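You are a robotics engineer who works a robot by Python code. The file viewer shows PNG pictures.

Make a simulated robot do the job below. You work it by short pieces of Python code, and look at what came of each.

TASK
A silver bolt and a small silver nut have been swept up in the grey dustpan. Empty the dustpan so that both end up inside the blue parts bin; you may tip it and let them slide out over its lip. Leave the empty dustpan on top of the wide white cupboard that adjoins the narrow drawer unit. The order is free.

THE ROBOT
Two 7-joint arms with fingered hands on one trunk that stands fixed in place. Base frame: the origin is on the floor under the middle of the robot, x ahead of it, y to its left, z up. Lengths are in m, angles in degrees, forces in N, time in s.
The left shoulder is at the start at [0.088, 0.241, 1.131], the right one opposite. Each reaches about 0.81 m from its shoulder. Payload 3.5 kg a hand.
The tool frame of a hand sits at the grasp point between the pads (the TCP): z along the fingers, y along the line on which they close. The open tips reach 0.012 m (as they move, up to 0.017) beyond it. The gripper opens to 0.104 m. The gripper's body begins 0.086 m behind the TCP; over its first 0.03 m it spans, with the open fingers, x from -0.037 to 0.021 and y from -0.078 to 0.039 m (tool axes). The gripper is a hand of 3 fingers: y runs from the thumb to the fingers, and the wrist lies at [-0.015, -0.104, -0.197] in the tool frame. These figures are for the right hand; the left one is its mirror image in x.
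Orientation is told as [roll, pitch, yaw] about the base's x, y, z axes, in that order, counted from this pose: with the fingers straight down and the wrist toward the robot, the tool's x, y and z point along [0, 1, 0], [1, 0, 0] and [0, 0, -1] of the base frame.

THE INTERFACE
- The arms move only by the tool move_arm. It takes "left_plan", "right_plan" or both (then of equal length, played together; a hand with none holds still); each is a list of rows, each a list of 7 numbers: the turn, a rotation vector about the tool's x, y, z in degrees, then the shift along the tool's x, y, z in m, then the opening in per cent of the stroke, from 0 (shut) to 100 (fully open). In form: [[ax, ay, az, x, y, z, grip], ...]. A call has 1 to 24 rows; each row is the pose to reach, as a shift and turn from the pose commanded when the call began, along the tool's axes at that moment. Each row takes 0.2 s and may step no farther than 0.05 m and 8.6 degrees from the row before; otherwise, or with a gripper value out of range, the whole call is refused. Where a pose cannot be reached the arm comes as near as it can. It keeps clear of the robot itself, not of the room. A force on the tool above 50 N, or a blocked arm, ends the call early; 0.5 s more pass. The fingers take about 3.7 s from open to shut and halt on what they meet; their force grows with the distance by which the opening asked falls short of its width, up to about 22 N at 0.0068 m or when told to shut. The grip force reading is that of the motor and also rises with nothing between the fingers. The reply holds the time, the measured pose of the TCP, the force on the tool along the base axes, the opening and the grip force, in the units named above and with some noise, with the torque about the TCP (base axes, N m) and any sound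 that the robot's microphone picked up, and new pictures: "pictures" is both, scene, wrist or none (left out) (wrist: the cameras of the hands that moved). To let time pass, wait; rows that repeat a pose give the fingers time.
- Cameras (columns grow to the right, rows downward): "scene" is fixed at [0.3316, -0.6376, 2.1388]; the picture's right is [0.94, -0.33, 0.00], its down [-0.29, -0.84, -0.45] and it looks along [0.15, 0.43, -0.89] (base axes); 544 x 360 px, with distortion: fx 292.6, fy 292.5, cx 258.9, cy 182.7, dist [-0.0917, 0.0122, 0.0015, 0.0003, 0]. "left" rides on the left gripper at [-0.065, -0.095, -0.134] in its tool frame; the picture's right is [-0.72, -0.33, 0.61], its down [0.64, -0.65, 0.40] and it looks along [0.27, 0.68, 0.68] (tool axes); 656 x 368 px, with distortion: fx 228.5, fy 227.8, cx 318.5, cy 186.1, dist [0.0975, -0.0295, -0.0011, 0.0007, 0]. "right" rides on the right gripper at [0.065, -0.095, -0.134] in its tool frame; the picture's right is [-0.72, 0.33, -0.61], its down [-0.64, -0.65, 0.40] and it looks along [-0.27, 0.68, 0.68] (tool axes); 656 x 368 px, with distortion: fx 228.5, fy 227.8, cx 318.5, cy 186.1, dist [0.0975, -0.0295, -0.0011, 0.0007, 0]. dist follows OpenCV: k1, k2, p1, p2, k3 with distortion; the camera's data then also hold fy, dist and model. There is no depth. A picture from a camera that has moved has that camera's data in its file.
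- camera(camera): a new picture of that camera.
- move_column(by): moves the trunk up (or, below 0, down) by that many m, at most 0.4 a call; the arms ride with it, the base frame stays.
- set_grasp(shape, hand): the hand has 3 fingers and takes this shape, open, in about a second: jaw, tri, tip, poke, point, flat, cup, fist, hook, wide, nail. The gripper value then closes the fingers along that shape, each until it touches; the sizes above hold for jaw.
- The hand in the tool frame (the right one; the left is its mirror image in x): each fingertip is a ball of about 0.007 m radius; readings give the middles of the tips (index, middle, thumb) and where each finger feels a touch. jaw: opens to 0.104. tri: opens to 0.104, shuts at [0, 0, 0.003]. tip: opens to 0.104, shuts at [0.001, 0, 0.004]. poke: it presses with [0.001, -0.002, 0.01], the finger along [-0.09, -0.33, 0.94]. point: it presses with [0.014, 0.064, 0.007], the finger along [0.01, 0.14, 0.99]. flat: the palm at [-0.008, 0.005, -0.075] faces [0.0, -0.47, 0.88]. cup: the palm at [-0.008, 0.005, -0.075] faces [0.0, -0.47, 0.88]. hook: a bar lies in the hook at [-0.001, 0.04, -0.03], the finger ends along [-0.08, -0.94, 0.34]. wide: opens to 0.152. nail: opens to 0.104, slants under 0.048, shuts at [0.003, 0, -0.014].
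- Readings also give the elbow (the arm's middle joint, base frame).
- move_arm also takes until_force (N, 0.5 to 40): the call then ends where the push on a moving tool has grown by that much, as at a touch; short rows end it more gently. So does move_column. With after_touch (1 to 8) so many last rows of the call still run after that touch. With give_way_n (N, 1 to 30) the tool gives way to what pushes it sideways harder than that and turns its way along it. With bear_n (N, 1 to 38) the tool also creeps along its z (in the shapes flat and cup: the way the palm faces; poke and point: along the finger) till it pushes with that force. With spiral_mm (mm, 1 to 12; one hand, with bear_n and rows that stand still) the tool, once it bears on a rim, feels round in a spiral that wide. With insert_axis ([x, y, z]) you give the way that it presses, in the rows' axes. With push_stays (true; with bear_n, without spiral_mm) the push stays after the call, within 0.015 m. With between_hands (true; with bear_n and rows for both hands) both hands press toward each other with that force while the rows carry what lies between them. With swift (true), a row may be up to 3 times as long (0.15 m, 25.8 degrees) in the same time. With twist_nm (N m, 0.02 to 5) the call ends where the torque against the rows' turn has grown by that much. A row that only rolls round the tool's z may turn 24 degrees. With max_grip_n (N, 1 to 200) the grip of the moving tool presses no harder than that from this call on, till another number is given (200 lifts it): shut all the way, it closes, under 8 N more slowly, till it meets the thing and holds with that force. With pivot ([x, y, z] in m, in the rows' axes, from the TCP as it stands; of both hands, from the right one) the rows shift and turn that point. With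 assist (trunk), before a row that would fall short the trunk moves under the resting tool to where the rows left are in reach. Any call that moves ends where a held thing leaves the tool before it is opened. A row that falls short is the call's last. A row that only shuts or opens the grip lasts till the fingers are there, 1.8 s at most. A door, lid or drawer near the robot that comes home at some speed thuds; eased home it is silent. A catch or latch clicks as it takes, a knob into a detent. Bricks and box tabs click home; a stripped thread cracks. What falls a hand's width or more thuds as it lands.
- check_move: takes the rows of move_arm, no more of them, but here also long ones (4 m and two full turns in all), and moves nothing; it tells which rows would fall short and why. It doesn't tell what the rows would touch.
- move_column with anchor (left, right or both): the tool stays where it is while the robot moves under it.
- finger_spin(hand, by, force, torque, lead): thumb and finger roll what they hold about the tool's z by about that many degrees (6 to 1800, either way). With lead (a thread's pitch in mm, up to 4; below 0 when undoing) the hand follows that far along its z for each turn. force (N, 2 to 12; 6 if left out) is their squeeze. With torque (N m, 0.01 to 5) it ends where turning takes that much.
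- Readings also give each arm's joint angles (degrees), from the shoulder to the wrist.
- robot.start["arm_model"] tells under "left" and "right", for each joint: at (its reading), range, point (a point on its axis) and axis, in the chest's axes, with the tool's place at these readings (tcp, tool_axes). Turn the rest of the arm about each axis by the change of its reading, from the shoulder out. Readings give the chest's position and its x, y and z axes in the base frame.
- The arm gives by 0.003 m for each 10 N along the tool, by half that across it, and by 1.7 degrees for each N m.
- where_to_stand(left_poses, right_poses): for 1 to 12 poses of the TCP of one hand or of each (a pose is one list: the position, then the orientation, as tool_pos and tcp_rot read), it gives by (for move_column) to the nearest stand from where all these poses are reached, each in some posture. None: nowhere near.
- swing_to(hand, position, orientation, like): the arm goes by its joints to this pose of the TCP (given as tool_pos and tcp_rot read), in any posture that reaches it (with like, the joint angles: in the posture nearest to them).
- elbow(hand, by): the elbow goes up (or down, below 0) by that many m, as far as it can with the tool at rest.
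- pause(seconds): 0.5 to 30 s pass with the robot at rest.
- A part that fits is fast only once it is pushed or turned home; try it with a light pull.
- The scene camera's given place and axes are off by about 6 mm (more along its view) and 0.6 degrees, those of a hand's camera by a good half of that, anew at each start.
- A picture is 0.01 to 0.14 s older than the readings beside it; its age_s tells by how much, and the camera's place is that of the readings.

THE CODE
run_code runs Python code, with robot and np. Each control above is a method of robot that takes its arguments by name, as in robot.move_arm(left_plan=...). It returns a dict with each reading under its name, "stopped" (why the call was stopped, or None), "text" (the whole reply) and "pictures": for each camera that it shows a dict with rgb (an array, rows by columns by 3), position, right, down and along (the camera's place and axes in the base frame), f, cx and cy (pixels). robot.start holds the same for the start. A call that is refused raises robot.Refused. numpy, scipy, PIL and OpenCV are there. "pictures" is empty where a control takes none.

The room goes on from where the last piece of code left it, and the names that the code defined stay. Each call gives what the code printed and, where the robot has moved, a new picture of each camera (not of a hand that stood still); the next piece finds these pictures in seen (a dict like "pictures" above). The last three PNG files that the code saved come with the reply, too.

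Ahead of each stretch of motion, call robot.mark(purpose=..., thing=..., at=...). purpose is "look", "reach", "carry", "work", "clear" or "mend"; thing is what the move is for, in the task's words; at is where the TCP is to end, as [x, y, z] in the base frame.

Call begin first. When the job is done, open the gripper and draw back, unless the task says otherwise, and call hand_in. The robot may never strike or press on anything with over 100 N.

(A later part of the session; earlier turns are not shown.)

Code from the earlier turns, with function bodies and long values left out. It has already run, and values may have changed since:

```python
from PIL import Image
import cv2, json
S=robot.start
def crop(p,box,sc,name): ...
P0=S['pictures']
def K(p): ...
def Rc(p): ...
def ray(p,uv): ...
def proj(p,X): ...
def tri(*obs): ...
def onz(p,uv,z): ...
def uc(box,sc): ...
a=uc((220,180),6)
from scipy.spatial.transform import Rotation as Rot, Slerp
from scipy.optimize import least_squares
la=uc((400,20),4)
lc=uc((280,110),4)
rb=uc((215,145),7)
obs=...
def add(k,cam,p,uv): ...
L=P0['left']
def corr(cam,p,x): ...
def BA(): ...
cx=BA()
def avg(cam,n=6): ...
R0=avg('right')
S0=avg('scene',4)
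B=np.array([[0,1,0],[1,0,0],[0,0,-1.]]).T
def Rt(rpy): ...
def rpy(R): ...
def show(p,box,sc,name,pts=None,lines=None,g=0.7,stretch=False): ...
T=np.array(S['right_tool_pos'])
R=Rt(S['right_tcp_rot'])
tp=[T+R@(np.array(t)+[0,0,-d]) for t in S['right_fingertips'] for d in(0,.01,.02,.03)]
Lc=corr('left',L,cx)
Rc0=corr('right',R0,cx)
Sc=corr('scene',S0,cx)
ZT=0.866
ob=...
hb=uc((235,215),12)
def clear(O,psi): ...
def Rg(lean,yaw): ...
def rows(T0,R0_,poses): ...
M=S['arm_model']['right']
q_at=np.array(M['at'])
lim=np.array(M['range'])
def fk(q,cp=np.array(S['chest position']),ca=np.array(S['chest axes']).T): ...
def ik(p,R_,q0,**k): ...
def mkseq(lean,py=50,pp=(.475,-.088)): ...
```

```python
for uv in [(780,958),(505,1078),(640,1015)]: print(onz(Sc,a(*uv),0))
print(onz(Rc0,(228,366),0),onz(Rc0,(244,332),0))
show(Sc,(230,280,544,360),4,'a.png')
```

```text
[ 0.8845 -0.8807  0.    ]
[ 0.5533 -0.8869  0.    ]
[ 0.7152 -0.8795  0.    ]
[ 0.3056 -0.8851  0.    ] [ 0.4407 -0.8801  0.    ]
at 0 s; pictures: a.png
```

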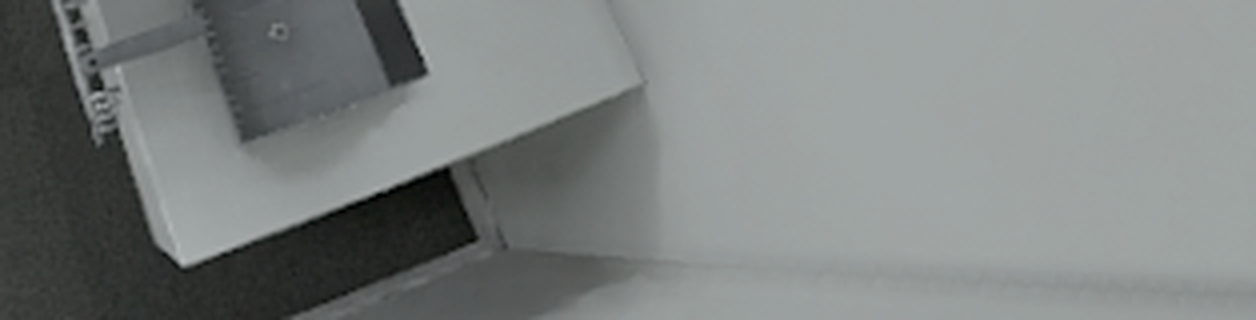

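```python
from scipy.interpolate import PchipInterpolator
LEAN=48
cmd=dict(p=T.copy(),R=R.copy())
def path(W,step=.03,ang=6.,pose=lambda w:(w[:3],Rg(w[3],w[4]),w[5]),n=None):
    # W: x,y,z,lean,yaw,grip waypoints -> eased rows
    W=np.array(W,float)
    def dist(A,B_): return max(np.linalg.norm(A[0]-B_[0])/step,np.degrees(Rot.from_matrix(A[1].T@B_[1]).magnitude())/ang,1e-6)
    s=np.r_[0,np.cumsum([dist(pose(W[i]),pose(W[i+1])) for i in range(len(W)-1)])]
    f=PchipInterpolator(s,W);ss=np.linspace(0,s[-1],300);ps=[pose(w) for w in f(ss)]
    Ls=np.r_[0,np.cumsum([dist(ps[i],ps[i+1]) for i in range(299)])]
    n=n or int(np.ceil(Ls[-1]))+2
    v=np.minimum(1,np.minimum(np.arange(1,n+1),np.arange(n,0,-1))/3);u=np.cumsum(v)/v.sum()*Ls[-1]
    return [pose(f(np.interp(x,Ls,ss))) for x in u]
def brief(r):
    print('\n'.join(l for l in r['text'].split('\n') if not l.startswith('left')))
def go(poses,**k):
    global last
    rr=[[float(x) for x in r] for r in rows(cmd['p'],cmd['R'],poses)]
    for r in rr: r[6]=min(100.,max(0.,r[6]))
    last=robot.move_arm(right_plan=rr,**k)
    if last['stopped']: cmd.update(p=np.array(last['right_tool_pos']),R=Rt(last['right_tcp_rot']))
    else: cmd.update(p=np.array(poses[-1][0]),R=poses[-1][1])
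    brief(last);print('aim',np.round(poses[-1][0],4),rpy(poses[-1][1]).round(1));return last
def chk(poses):
    t=robot.check_move(right_plan=[[float(x) for x in r] for r in rows(cmd['p'],cmd['R'],poses)])['text'];print(len(poses),t.split('\n')[0]);return t.startswith('every')
print(rpy(Rg(90,90)))
ps=path([[*T,90,90,100],[.41,-.48,1.09,62,32,72],[.432,-.50,.965,LEAN,0,60]])
if chk(ps):
    robot.mark(purpose='reach',thing='grey dustpan',at=[.443,-.501,.903])
    go(ps)
```

```text
[ 3.50835465e-15  0.00000000e+00 -1.27222187e-14]
19 every row is in reach
time: 4.3
right_tool_pos: [0.4318, -0.4994, 0.9641]
right_tcp_rot: [41.9, -0.1, -90.1]
right_force: [-0.5, -0.5, 1.5]
right_torque: [0.01, 0.01, 0.02]
right_gripper_width: 0.0629
right_grip_force: 0.0
right_shape: jaw
right_fingertips: [[0.0066, 0.0384, 0.0046], [-0.0111, 0.0376, 0.0037], [0.0005, -0.039, 0.0033]]
right_joint angles: [43.3, 107.2, -48.3, 139.7, 32.3, -76.0, 161.5]
right_elbow: [0.0685, -0.5331, 1.1997]
right joints allow a turn about the tool's z of: [30.0, -90.0]
trunk travel left (down, up): [-0.229, 0.525]
chest position: [0.0699, 0.0005, 1.1343]
chest axes: [[0.9815, 0.0, -0.1915], [0.0, 1.0, 0.0], [0.1915, 0.0, 0.9815]]
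aim [ 0.432 -0.5    0.965] [ 42.   0. -90.]
at 4 s; pictures: scene, right
```

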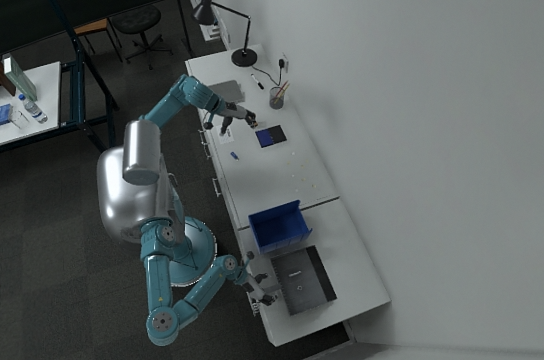

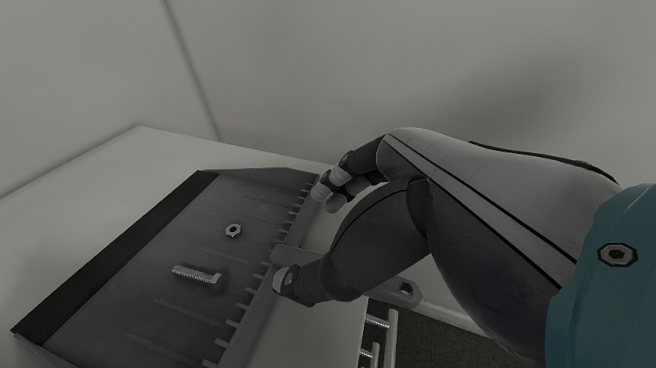

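```python
R1=avg('right')
show(R1,(250,215,440,330),7,'a.png',g=.6)
show(R1,(0,110,340,368),4,'b.png',g=.6)
```

```text
at 4 s; pictures: a.png, b.png
```

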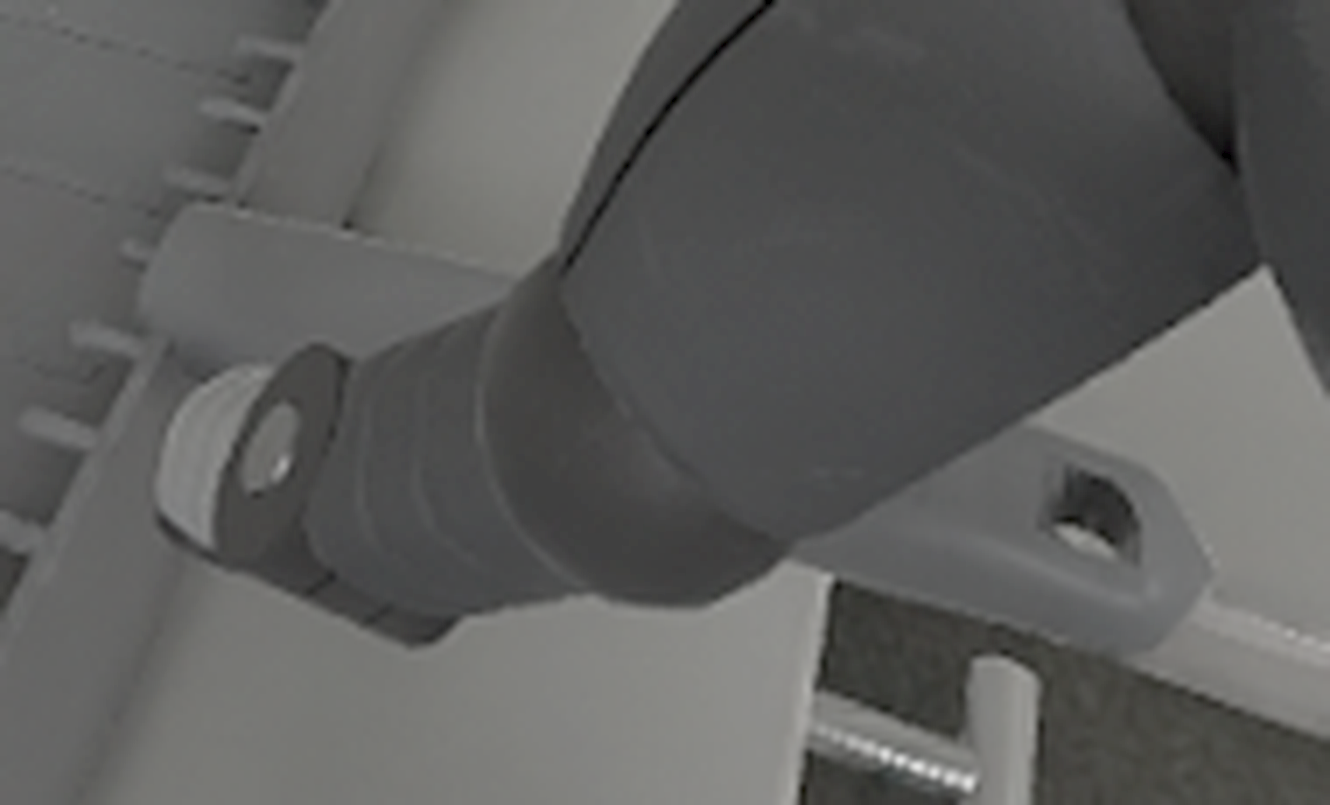

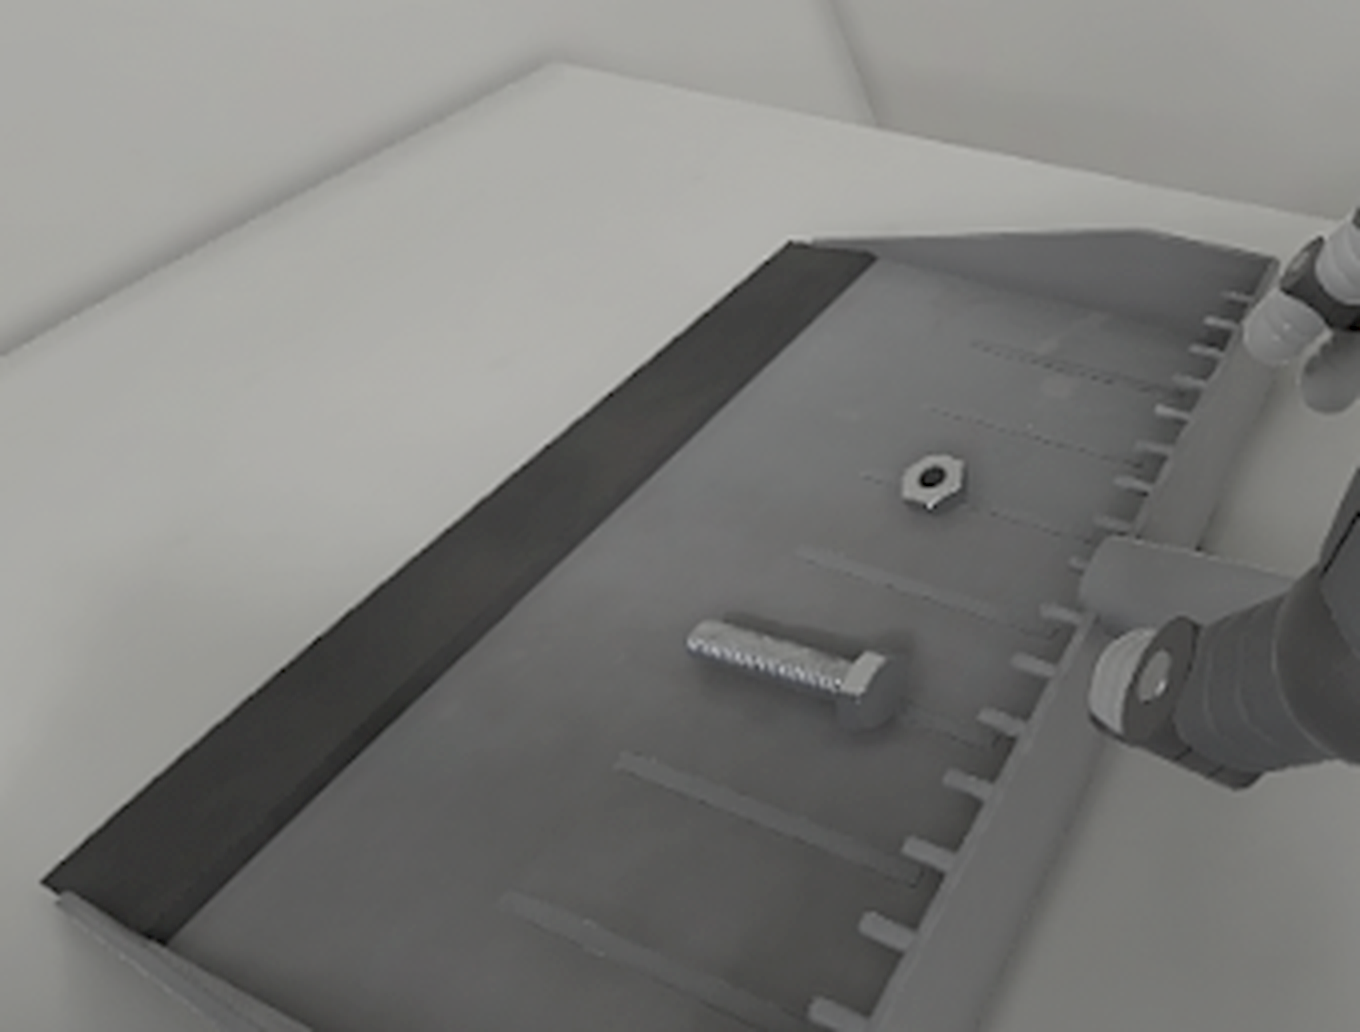

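```python
a1=uc((250,215),7);b1=uc((0,110),4)
add('hole','right',R1,a1(1092,514));add('lipL','right',R1,b1(41,882));add('lipR','right',R1,b1(790,240));add('nut','right',R1,b1(932,477))
add('root','right',R1,a1(165,255));add('root','right',R0,hb(583,252))
add('unitFR','right',R1,b1(556,63));add('unitFR','scene',P0['scene'],a(1027,722))
add('lipRin','right',R1,b1(877,258));add('lipRin','right',P0['right'],rb(822,516));add('lipRin','scene',P0['scene'],a(646,731))
add('backRtop','right',R1,b1(1277,260));add('backRtop','scene',P0['scene'],a(422,815))
cx=BA()
R1c=corr('right',R1,cx);Rc0=corr('right',R0,cx);Sc=corr('scene',S0,cx);Lc=corr('left',L,cx)
def hbox(y=-.501,w=.012,z0=.91,z1=.92,h=.008):
    return [[[.47,y+s*w,z0+t*h],[.345,y+s*w,z1+t*h]] for s in(-1,1) for t in(-1,1)]
show(R1c,(250,215,440,330),7,'a.png',g=.6,lines=hbox())
show(Rc0,(235,215,315,310),10,'b.png',lines=hbox())
```

```text
[ 1.1 -0.1 -0.7 -0.1 -0.7  0.2 -0.8  0.2  0.   0.6  0.3  1.2 -0.3 -0.2
  0.9 -0.6  0.5 -0.3]
lipL [ 0.681  -0.3828  0.8631] [0.0002, 0.0004, 0.0004]
lipR [ 0.6796 -0.6222  0.8636] [0.0004, 0.0008, 0.0004]
nut [ 0.5469 -0.5309  0.8749] [0.0006, 0.0006, 0.0005]
bolt [ 0.5492 -0.471   0.8786] [0.0002, 0.0002]
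binNL [ 0.4358 -0.2001  0.9875] [0.0017, 0.0009, 0.001]
binFL [ 0.6638 -0.2004  0.9874] [0.0006, 0.0006, 0.0005]
binFR [ 0.6617 -0.3393  0.9928] [0.002, 0.0011, 0.002]
binNR [ 0.4331 -0.3455  0.9869] [0.0005, 0.0005]
binNRbot [ 0.4397 -0.3424  0.8637] [0.0003, 0.0003]
gapfar [ 0.8917 -0.2048  0.8621] [0.0008, 0.0007, 0.0004]
unitNR [ 0.3776 -0.7068  0.8609] [0.0, 0.0]
crumb [ 0.7957 -0.1111  0.8682] [0.0014, 0.0004, 0.0013]
crumb2 [ 0.7069 -0.1033  0.8673] [0.002, 0.0016, 0.0005]
usb [0.4774 0.1833 0.8692] [0.0, 0.0]
padFR [0.7682 0.1842 0.8723] [0.0014, 0.0014]
padNR [0.6288 0.1862 0.8638] [0.0004, 0.0004]
cr3 [0.7735 0.1006 0.862 ] [0.0001, 0.0001]
cr4 [ 0.7213 -0.0225  0.8643] [0.0002, 0.0002]
cr5 [0.7257 0.0536 0.8678] [0.0011, 0.0011]
paper [0.4978 0.2573 0.8918] [0.0018, 0.0018]
gapnear [ 0.3982 -0.2     0.8633] [0.0002, 0.0002]
backLtop [ 0.47   -0.3826  0.9093] [0.0004, 0.0004]
hole [ 0.3547 -0.5015  0.9189] [0.0006, 0.0004, 0.0003]
root [ 0.4694 -0.4987  0.9155] [0.0002, 0.0002]
unitFR [ 0.8922 -0.7081  0.8622] [0.0002, 0.0002]
lipRin [ 0.6358 -0.6211  0.8679] [0.001, 0.0013, 0.0005]
backRtop [ 0.4666 -0.6199  0.9102] [0.0001, 0.0001]
at 4 s; pictures: a.png, b.png
```

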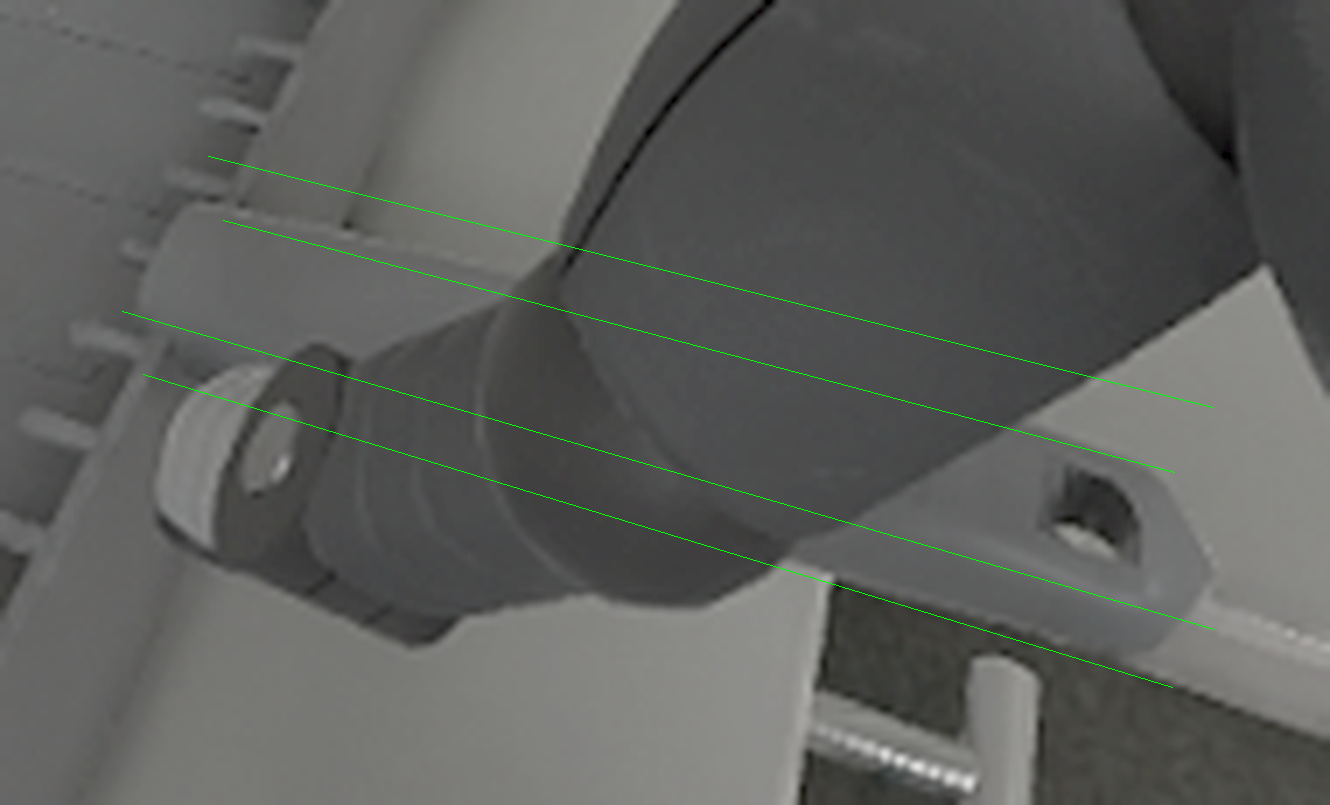

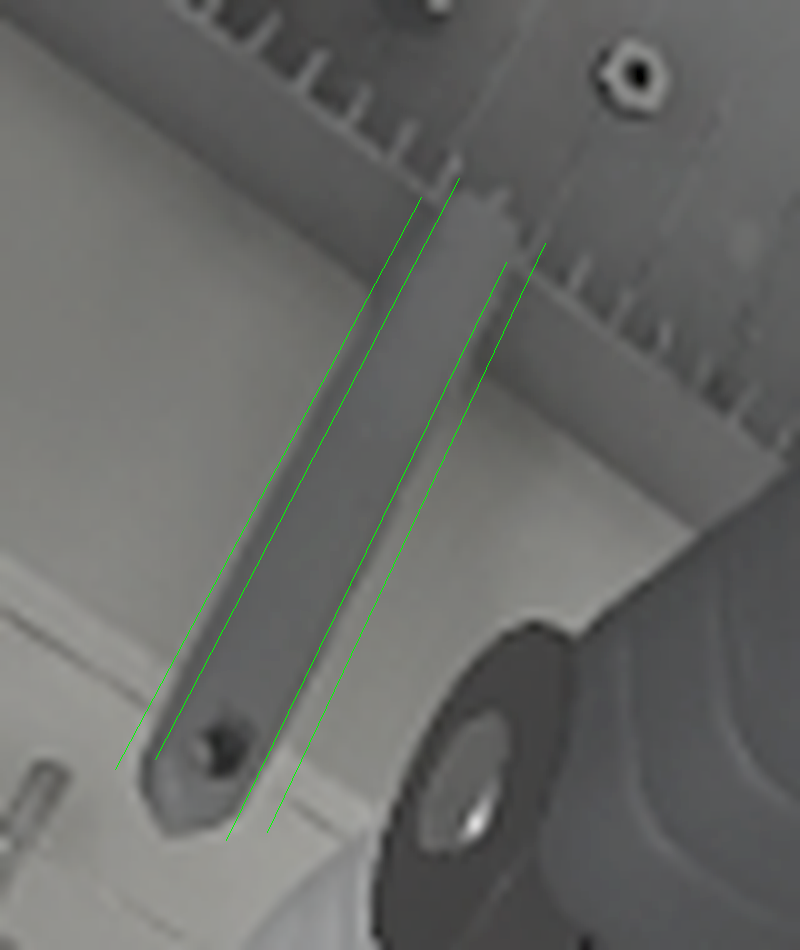

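```python
def yz(p,uv,z=.91):
    o,d=ray(p,uv);X=onz(p,uv,z);return X,round(np.degrees(np.arctan2(-d[1],-d[2])),1)
for n,p,uv in [('1far',R1c,a1(230,208)),('1far',R1c,a1(500,272)),('1far',R1c,a1(1040,428)),('1near',R1c,a1(820,569)),('1near',R1c,a1(1080,644)),('1near',R1c,a1(190,372)),
 ('0L',Rc0,hb(450,345)),('0L',Rc0,hb(400,462)),('0L',Rc0,hb(290,665)),('0L',Rc0,hb(195,860)),('0R',Rc0,hb(590,380)),('0R',Rc0,hb(520,520)),('0R',Rc0,hb(432,695)),('0R',Rc0,hb(335,895))]: print(n,*yz(p,uv))
show(R1c,(262,235,330,285),16,'a.png',g=1,stretch=True)
```

```text
1far [ 0.4667 -0.5108  0.91  ] 28.3
1far [ 0.4281 -0.5131  0.91  ] 28.8
1far [ 0.3596 -0.5143  0.91  ] 29.1
1near [ 0.3818 -0.4893  0.91  ] 23.2
1near [ 0.3539 -0.491   0.91  ] 23.6
1near [ 0.4612 -0.4878  0.91  ] 22.8
0L [ 0.4433 -0.4873  0.91  ] 17.6
0L [ 0.422  -0.4898  0.91  ] 17.9
0L [ 0.3861 -0.4904  0.91  ] 18.0
0L [ 0.3563 -0.4924  0.91  ] 18.2
0R [ 0.4535 -0.5129  0.91  ] 20.7
0R [ 0.4259 -0.5133  0.91  ] 20.7
0R [ 0.3945 -0.5136  0.91  ] 20.8
0R [ 0.3627 -0.5145  0.91  ] 20.9
at 4 s; pictures: a.png
```

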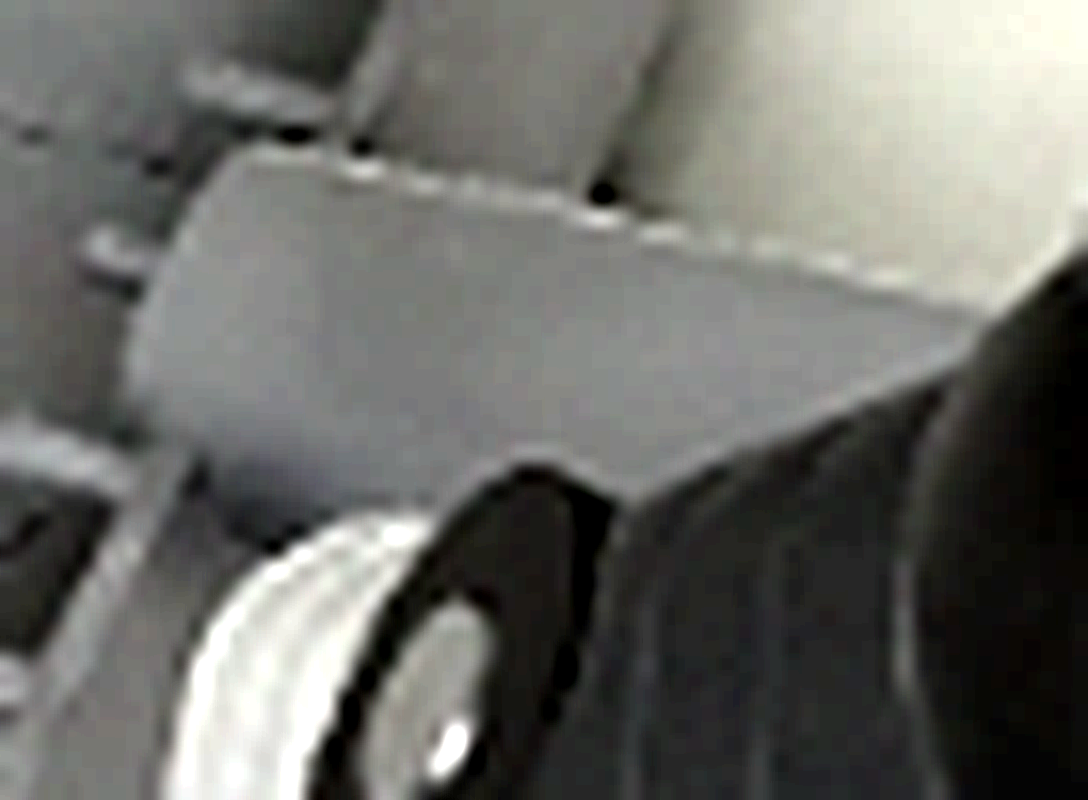

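```python
G=np.array([.445,-.501,.9075])
ps=path([[.432,-.50,.965,LEAN,0,60],[*G,LEAN,0,42]],step=.016)
go(ps)
if not last['stopped'] and np.linalg.norm(last['right_force'])<5:
    go([(G,Rg(LEAN,0),0)]*4)
```

```text
time: 5.8
right_tool_pos: [0.4459, -0.502, 0.9077]
right_tcp_rot: [41.8, 0.0, -90.3]
right_force: [0.0, 0.6, 0.2]
right_torque: [0.02, 0.01, 0.05]
right_gripper_width: 0.0426
right_grip_force: 0.0
right_shape: jaw
right_fingertips: [[0.0066, 0.029, 0.0043], [-0.0114, 0.0288, 0.0045], [0.0005, -0.0291, 0.0036]]
right_joint angles: [38.7, 98.7, -52.7, 134.5, 21.9, -76.5, 164.8]
right_elbow: [0.0912, -0.543, 1.1606]
right joints allow a turn about the tool's z of: [20.0, -100.0]
trunk travel left (down, up): [-0.229, 0.525]
chest position: [0.0698, 0.0005, 1.1343]
chest axes: [[0.9815, 0.0, -0.1914], [0.0, 1.0, 0.0], [0.1914, 0.0, 0.9815]]
aim [ 0.445  -0.501   0.9075] [ 42.   0. -90.]
time: 8.1
right_tool_pos: [0.4458, -0.5019, 0.9077]
right_tcp_rot: [41.9, -0.1, -90.1]
right_force: [0.4, 0.6, 0.2]
right_mean force: [0.14, -0.02, 0.17]
right_torque: [-0.04, 0.02, -0.01]
right_gripper_width: 0.0175
right_grip_force: 22.0
right_shape: jaw
right_fingertips: [[0.0046, 0.0156, 0.0026], [-0.0118, 0.0152, 0.0027], [0.0003, -0.0152, 0.0024]]
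right_touch: [[0.0055, 0.0111, 0.0031], [-0.011, 0.0107, 0.0031], [-0.0001, -0.0113, 0.0024]]
right_joint angles: [38.7, 98.7, -52.7, 134.5, 21.9, -76.6, 164.7]
right_elbow: [0.0912, -0.543, 1.1606]
right joints allow a turn about the tool's z of: [20.0, -100.0]
trunk travel left (down, up): [-0.229, 0.525]
chest position: [0.0698, 0.0005, 1.1344]
chest axes: [[0.9815, 0.0, -0.1914], [0.0, 1.0, 0.0], [0.1914, 0.0, 0.9815]]
aim [ 0.445  -0.501   0.9075] [ 42.   0. -90.]
at 8 s; pictures: scene, right
```

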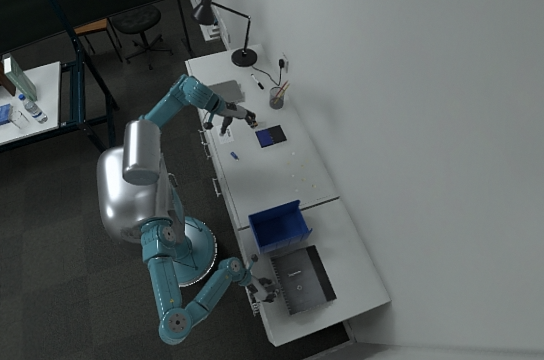

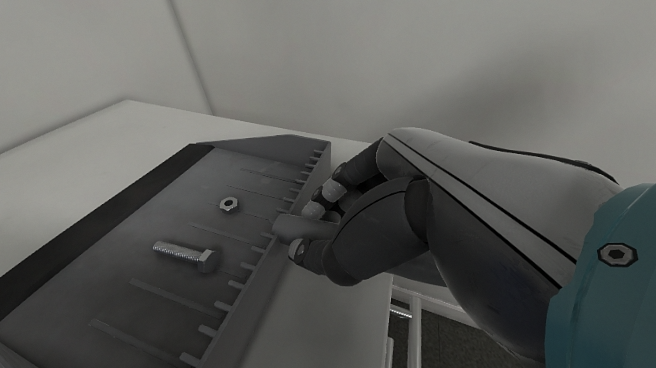

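```python
R2=seen['right']
robot.mark(purpose='carry',thing='grey dustpan',at=[.47,-.53,1.08])
go(path([[*G,LEAN,0,0],[.447,-.505,.96,LEAN,0,0]],step=.014))
R3=robot.camera(camera='right')['pictures']['right']
def cmp(p,q,name='a.png'):
    A=cv2.cvtColor(p['rgb'],cv2.COLOR_RGB2GRAY);B_=cv2.cvtColor(q['rgb'],cv2.COLOR_RGB2GRAY)
    im=np.dstack([A,B_,B_])[100:368,0:460];im=((im/255.)**.6*255).astype(np.uint8)
    Image.fromarray(cv2.resize(im,None,fx=2.5,fy=2.5,interpolation=cv2.INTER_CUBIC)).save(name)
cmp(R2,R3)
```

```text
time: 9.5
right_tool_pos: [0.4467, -0.5073, 0.9588]
right_tcp_rot: [42.1, 0.1, -90.2]
right_force: [-0.1, 0.3, -1.7]
right_torque: [-0.06, 0.11, 0.01]
right_gripper_width: 0.0175
right_grip_force: 22.0
right_shape: jaw
right_fingertips: [[0.0048, 0.0144, 0.0039], [-0.0118, 0.0152, 0.0027], [0.0003, -0.0152, 0.0024]]
right_touch: [[0.0053, 0.0091, 0.0039], [-0.0109, 0.01, 0.0033], [-0.0009, -0.0127, 0.0029]]
right_joint angles: [43.0, 104.3, -47.6, 136.3, 31.9, -75.7, 159.6]
right_elbow: [0.0766, -0.5394, 1.1864]
right joints allow a turn about the tool's z of: [40.0, -90.0]
trunk travel left (down, up): [-0.229, 0.525]
chest position: [0.07, 0.0004, 1.1343]
chest axes: [[0.9815, 0.0, -0.1915], [0.0, 1.0, 0.0001], [0.1915, -0.0001, 0.9815]]
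aim [ 0.447 -0.505  0.96 ] [ 42.   0. -90.]
at 10 s; pictures: scene, right, a.png
```

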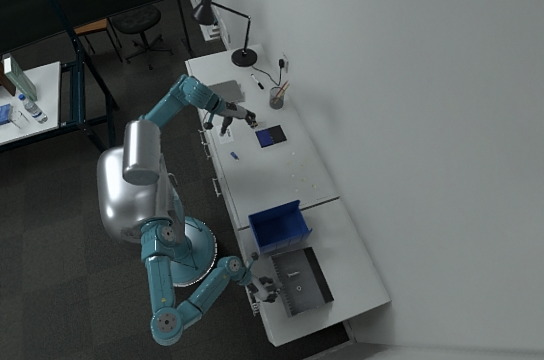

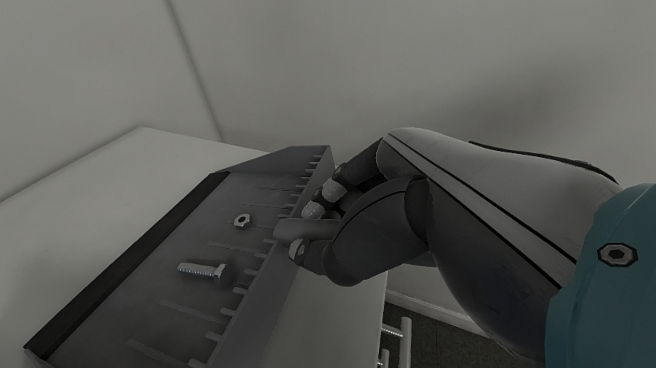

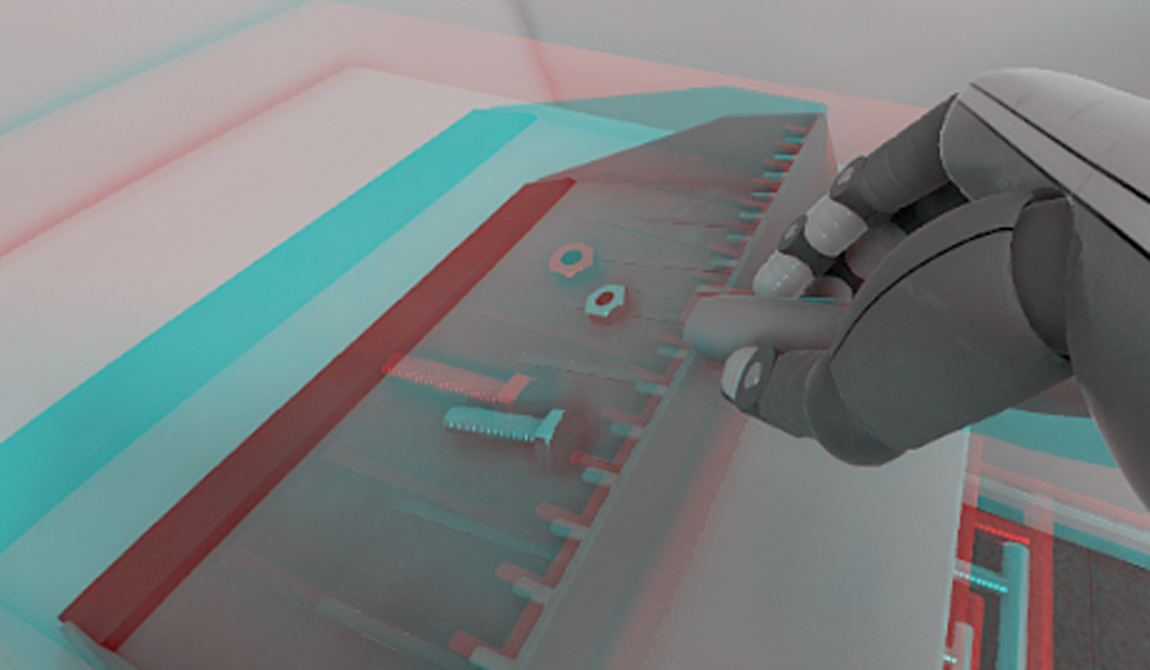

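```python
R3=avg('right',3);S3=avg('scene',2)
show(R3,(0,110,340,368),4,'a.png',g=.6)
show(R3,(260,170,480,310),6,'b.png',g=.5)
show(S3,(220,230,350,330),9,'c.png',g=.6)
r=robot.camera(camera='right');print(r.keys());brief(r)
```

```text
dict_keys(['stopped', 'text', 'taken', 'pictures'])
taken
at 10 s; pictures: a.png, b.png, c.png
```

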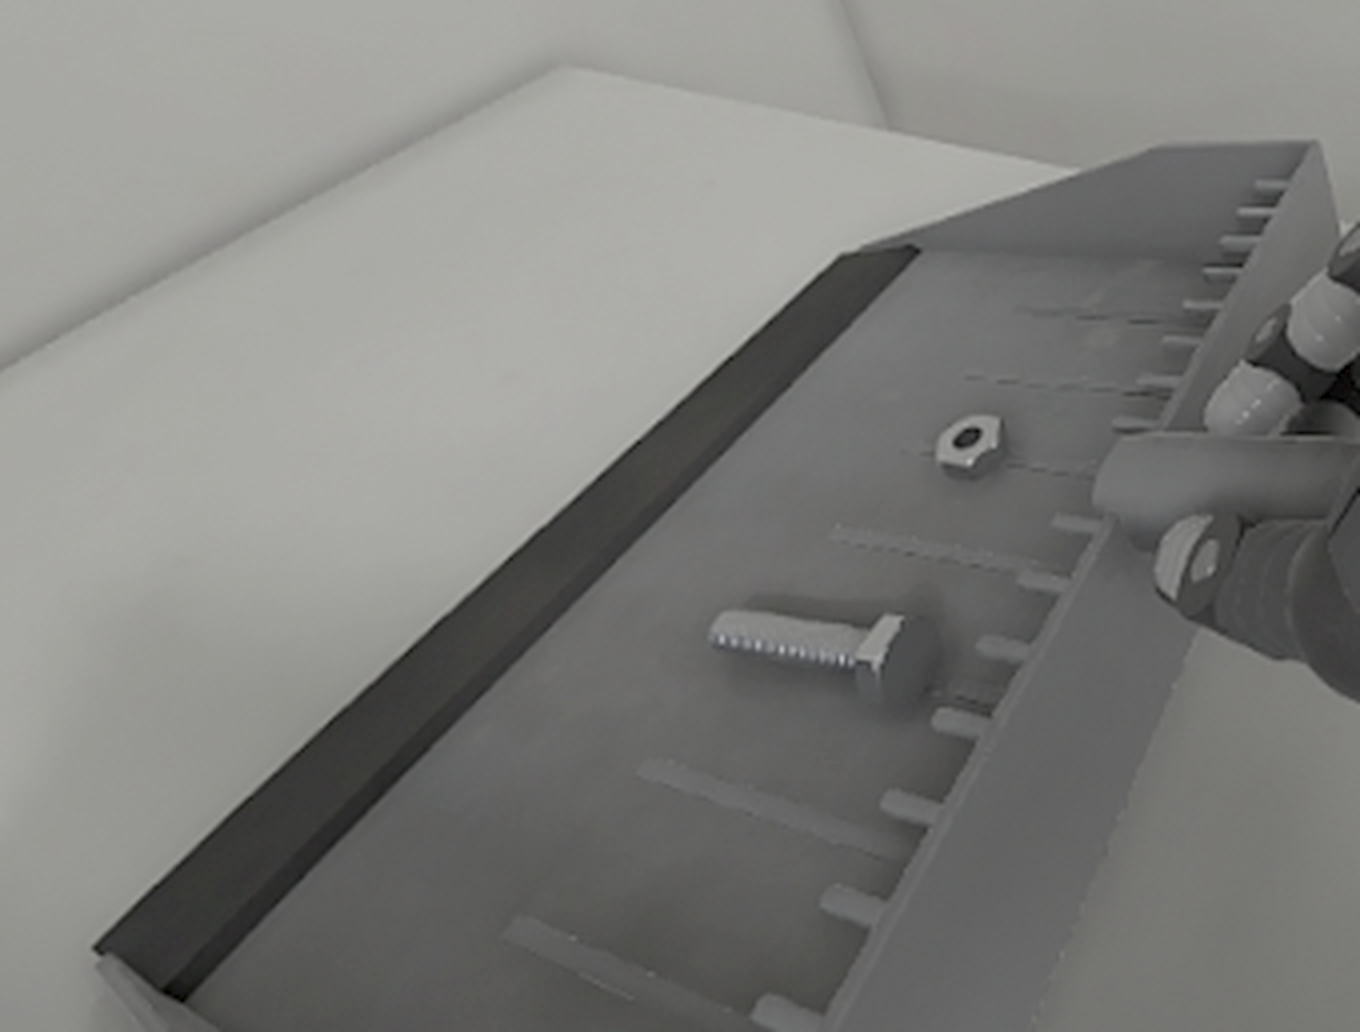

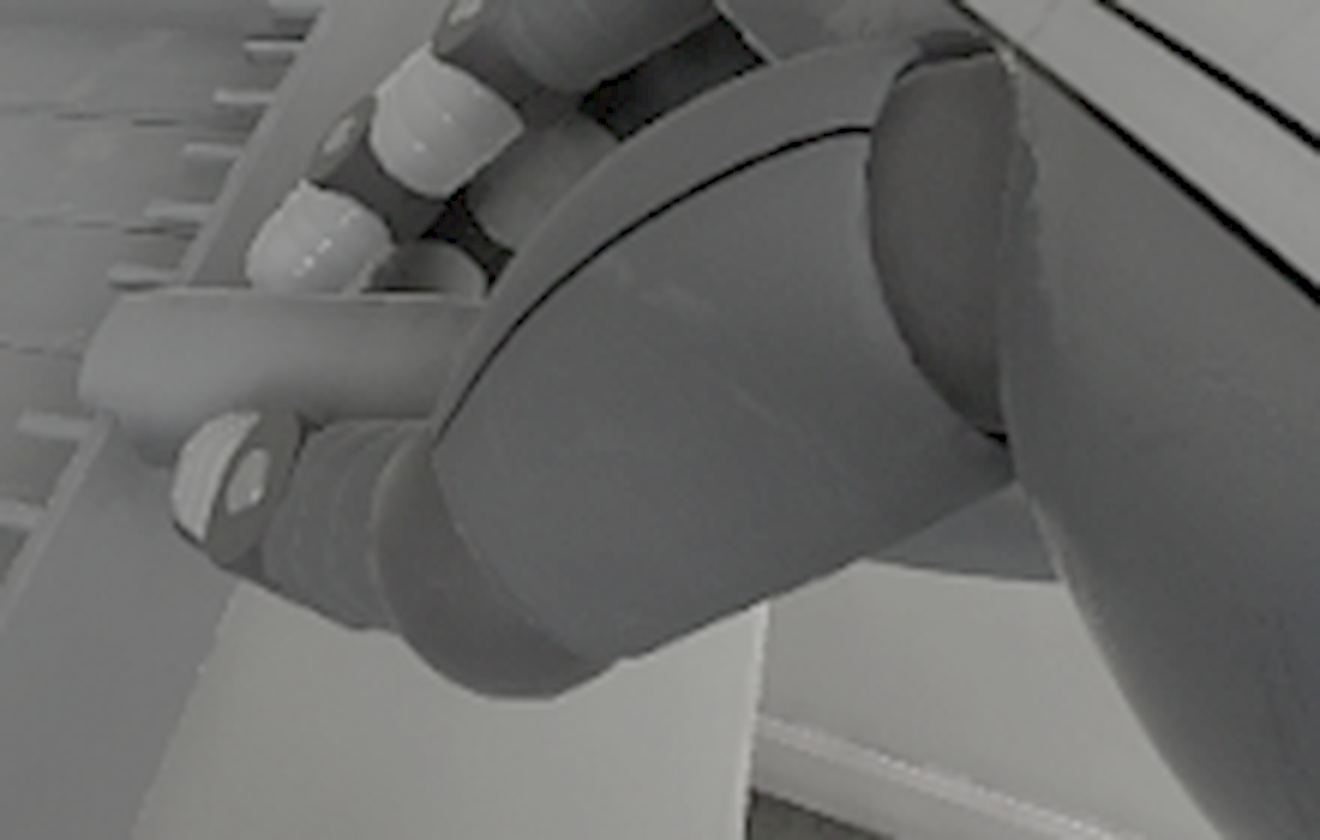

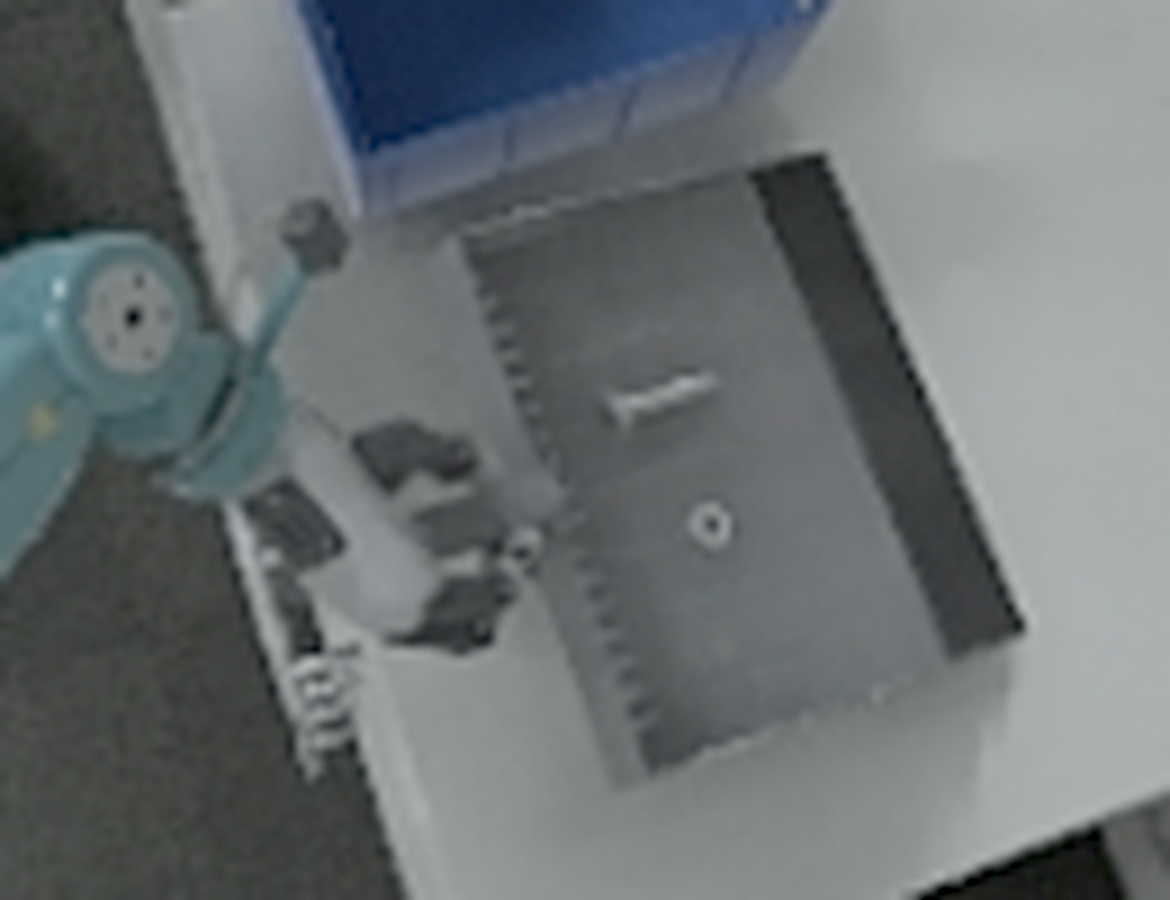

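```python
PM={k:tri(*[(corr(cam,p,cx),uv) for cam,p,uv in obs[k]])[0] for k in('lipL','lipR','nut','root','lipRin','backRtop','backLtop','hole')}
PM['boltTip']=onz(R1c,b1(690,640),.872);PM['lipLin']=onz(R1c,b1(165,944),.868)
def panfit(ob_):
    def tf(x,P): return Rot.from_rotvec(x[:3]).apply(P-G)+G+x[3:]
    x0=np.r_[Rot.from_matrix(cmd['R']@Rg(LEAN,0).T).as_rotvec(),cmd['p']-G]
    s=least_squares(lambda x:np.concatenate([proj(p,tf(x,PM[k]))[0]-uv for k,p,uv in ob_]),x0)
    print('res',np.abs(s.fun).max().round(2),'rpy',Rot.from_rotvec(s.x[:3]).as_euler('xyz',degrees=True).round(1),'grip pt',(G+s.x[3:]).round(4))
    for k in('lipL','lipR','hole'): print(k,tf(s.x,PM[k]).round(4))
    print('hole in tool',(Rt(last['right_tcp_rot']).T@(tf(s.x,PM['hole'])-last['right_tool_pos'])).round(4))
    return s.x
R3c=corr('right',R3,cx);S3c=corr('scene',S3,cx);s3=uc((220,230),9)
x3=panfit([('lipL',R3c,b1(93,947)),('lipR',R3c,b1(838,255)),('nut',R3c,b1(968,438)),('root',R3c,b1(1106,466)),('lipRin',R3c,b1(921,250)),('backRtop',R3c,b1(1316,142)),('boltTip',R3c,b1(711,631)),('lipLin',R3c,b1(182,1001)),('lipL',S3c,s3(824,153)),('lipR',S3c,s3(1026,632)),('nut',S3c,s3(711,524))])
```

```text
res 0.79 rpy [ 0.1 12.6  0. ] grip pt [ 0.445  -0.5015  0.9572]
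lipL [ 0.6658 -0.3831  0.8628]
lipR [ 0.6645 -0.6225  0.8632]
hole [ 0.3594 -0.502   0.988 ]
hole in tool [-0.0453 -0.005  -0.0802]
at 10 s; pictures: none, as the robot has not moved
```

```python
ps=path([[.447,-.505,.96,LEAN,0,0],[.452,-.508,.96,32,0,0]],ang=3.5)
if chk(ps):
    go(ps)
    R4=avg('right',2);show(R4,(0,110,340,368),4,'a.png',g=.6);cmp(R3,R4,'b.png')
```

```text
7 every row is in reach
time: 11.4
right_tool_pos: [0.4521, -0.5067, 0.9588]
right_tcp_rot: [58.0, 0.0, -90.1]
right_force: [0.4, 0.1, -3.5]
right_torque: [-0.04, 0.26, -0.01]
right_gripper_width: 0.0175
right_grip_force: 22.2
right_shape: jaw
right_fingertips: [[0.0047, 0.0135, 0.0033], [-0.0118, 0.0152, 0.0027], [-0.0002, -0.0173, 0.0025]]
right_touch: [[0.005, 0.0107, 0.0044], [-0.0112, 0.0097, 0.0036], [-0.001, -0.0126, 0.0019]]
right_joint angles: [76.6, 103.0, -88.6, 138.3, 7.7, -72.7, 172.7]
right_elbow: [0.0541, -0.5431, 1.1477]
right joints allow a turn about the tool's z of: [50.0, -250.0]
trunk travel left (down, up): [-0.229, 0.525]
chest position: [0.0695, -0.0001, 1.1345]
chest axes: [[0.9814, 0.0, -0.1921], [0.0, 1.0, 0.0002], [0.1921, -0.0002, 0.9814]]
aim [ 0.452 -0.508  0.96 ] [ 58.   0. -90.]
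at 11 s; pictures: scene, right, a.png, b.png
```

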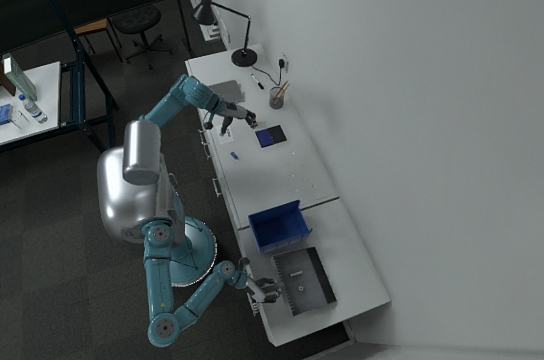

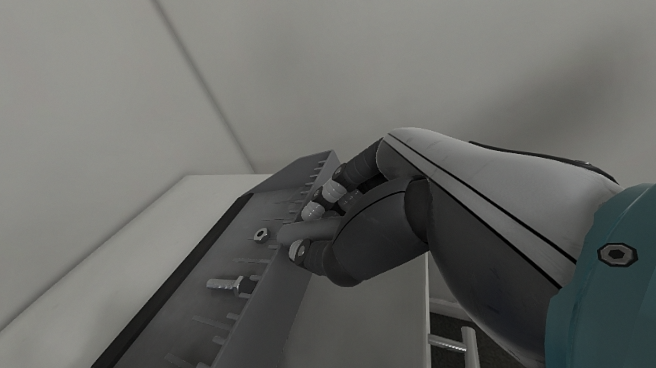

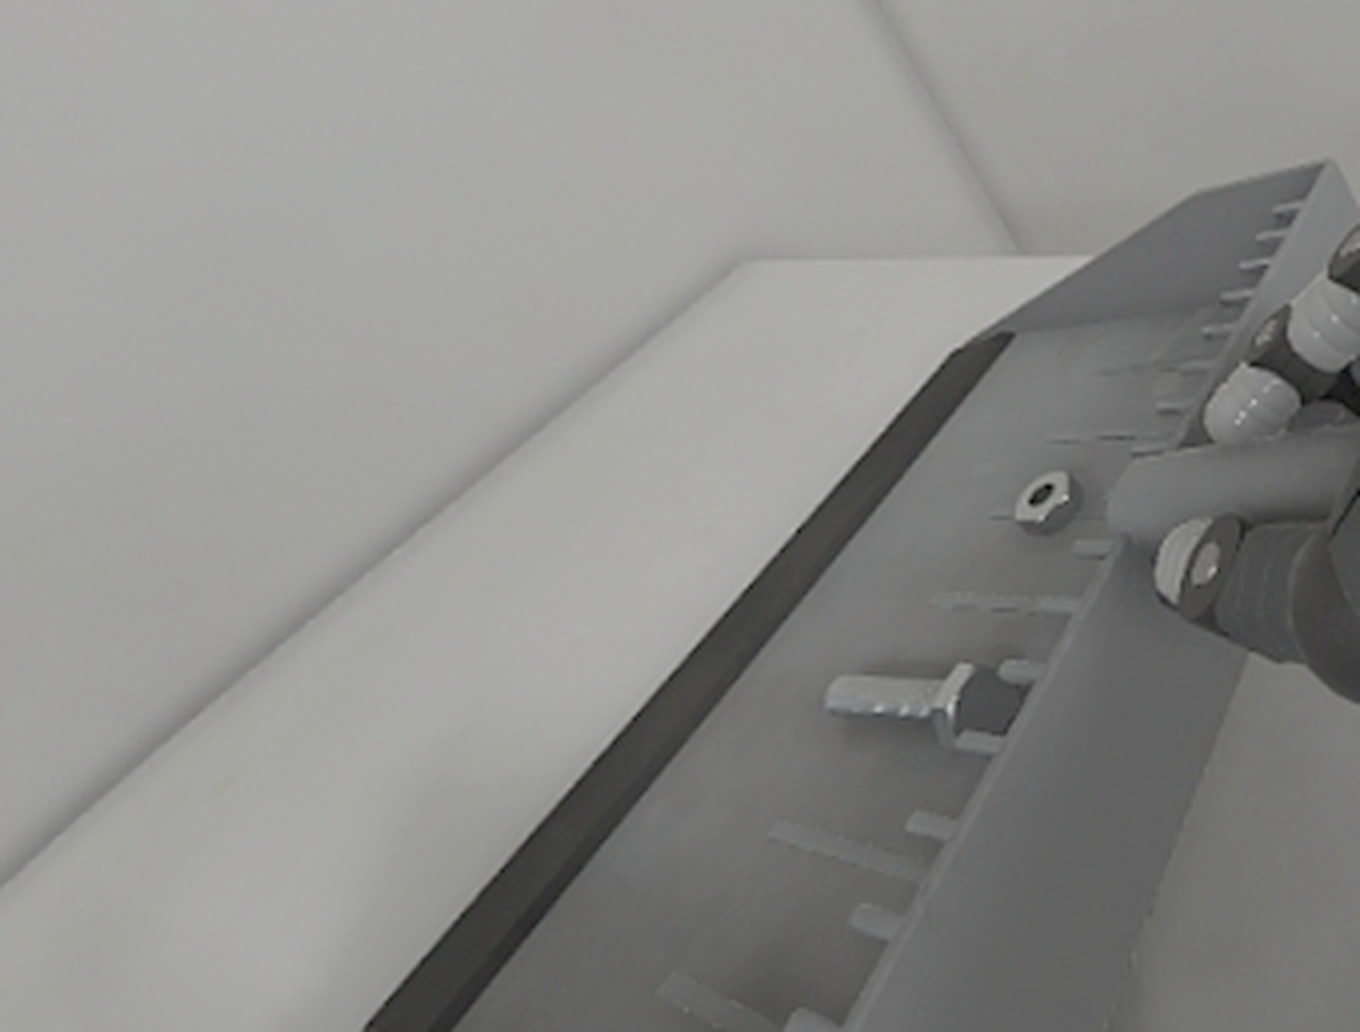

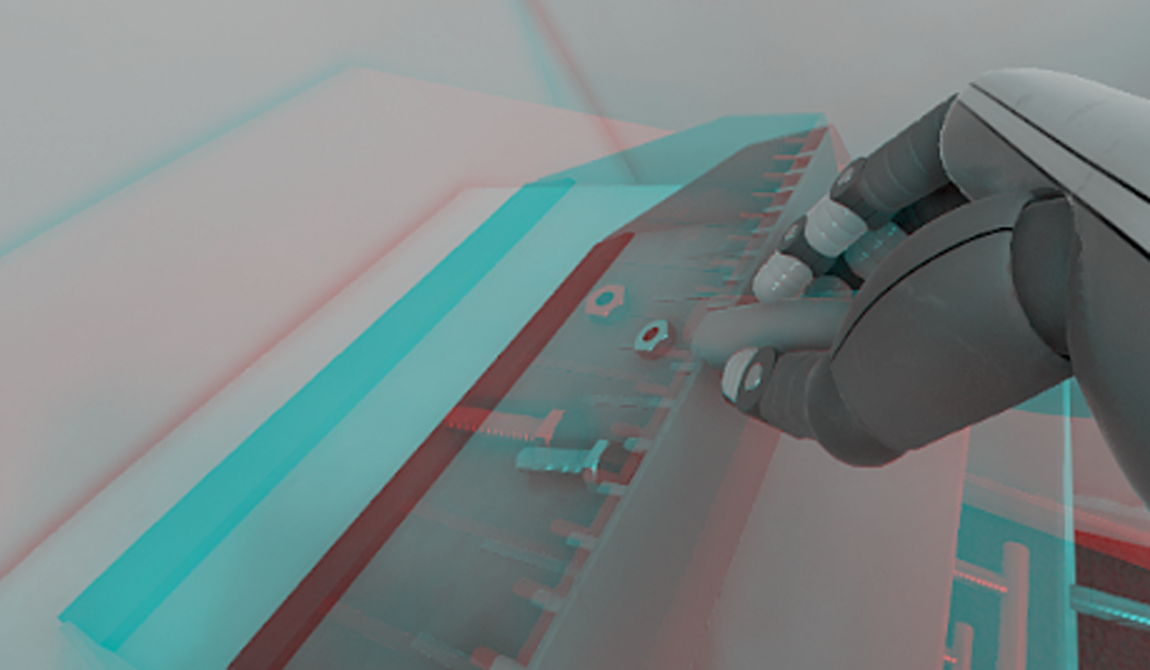

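```python
R4c=corr('right',R4,cx);S4c=corr('scene',avg('scene',2),cx)
x4=panfit([('lipR',R4c,b1(951,354)),('nut',R4c,b1(1041,495)),('root',R4c,b1(1119,490)),('lipRin',R4c,b1(1016,335)),('backRtop',R4c,b1(1331,160)),('boltTip',R4c,b1(827,697))])
def tf(x,P): return Rot.from_rotvec(x[:3]).apply(P-G)+G+x[3:]
def outline(x): return [[tf(x,PM[k]) for k in('lipL','lipR','backRtop','backLtop','lipL')]]
show(S4c,(220,230,350,330),9,'c.png',g=.6,lines=outline(x4))
show(R4c,(0,110,480,368),3,'a.png',g=.6,lines=[np.linspace(tf(x4,PM['lipL']),tf(x4,PM['lipR']),10)],pts=[tf(x4,PM['hole'])])
```

```text
res 0.92 rpy [ 0.5 10.2 -1.1] grip pt [ 0.4507 -0.5033  0.9578]
lipL [ 0.6774 -0.3889  0.8733]
lipR [ 0.6713 -0.6282  0.8719]
hole [ 0.3638 -0.5022  0.985 ]
hole in tool [-0.0246 -0.0043 -0.0888]
at 11 s; pictures: c.png, a.png
```

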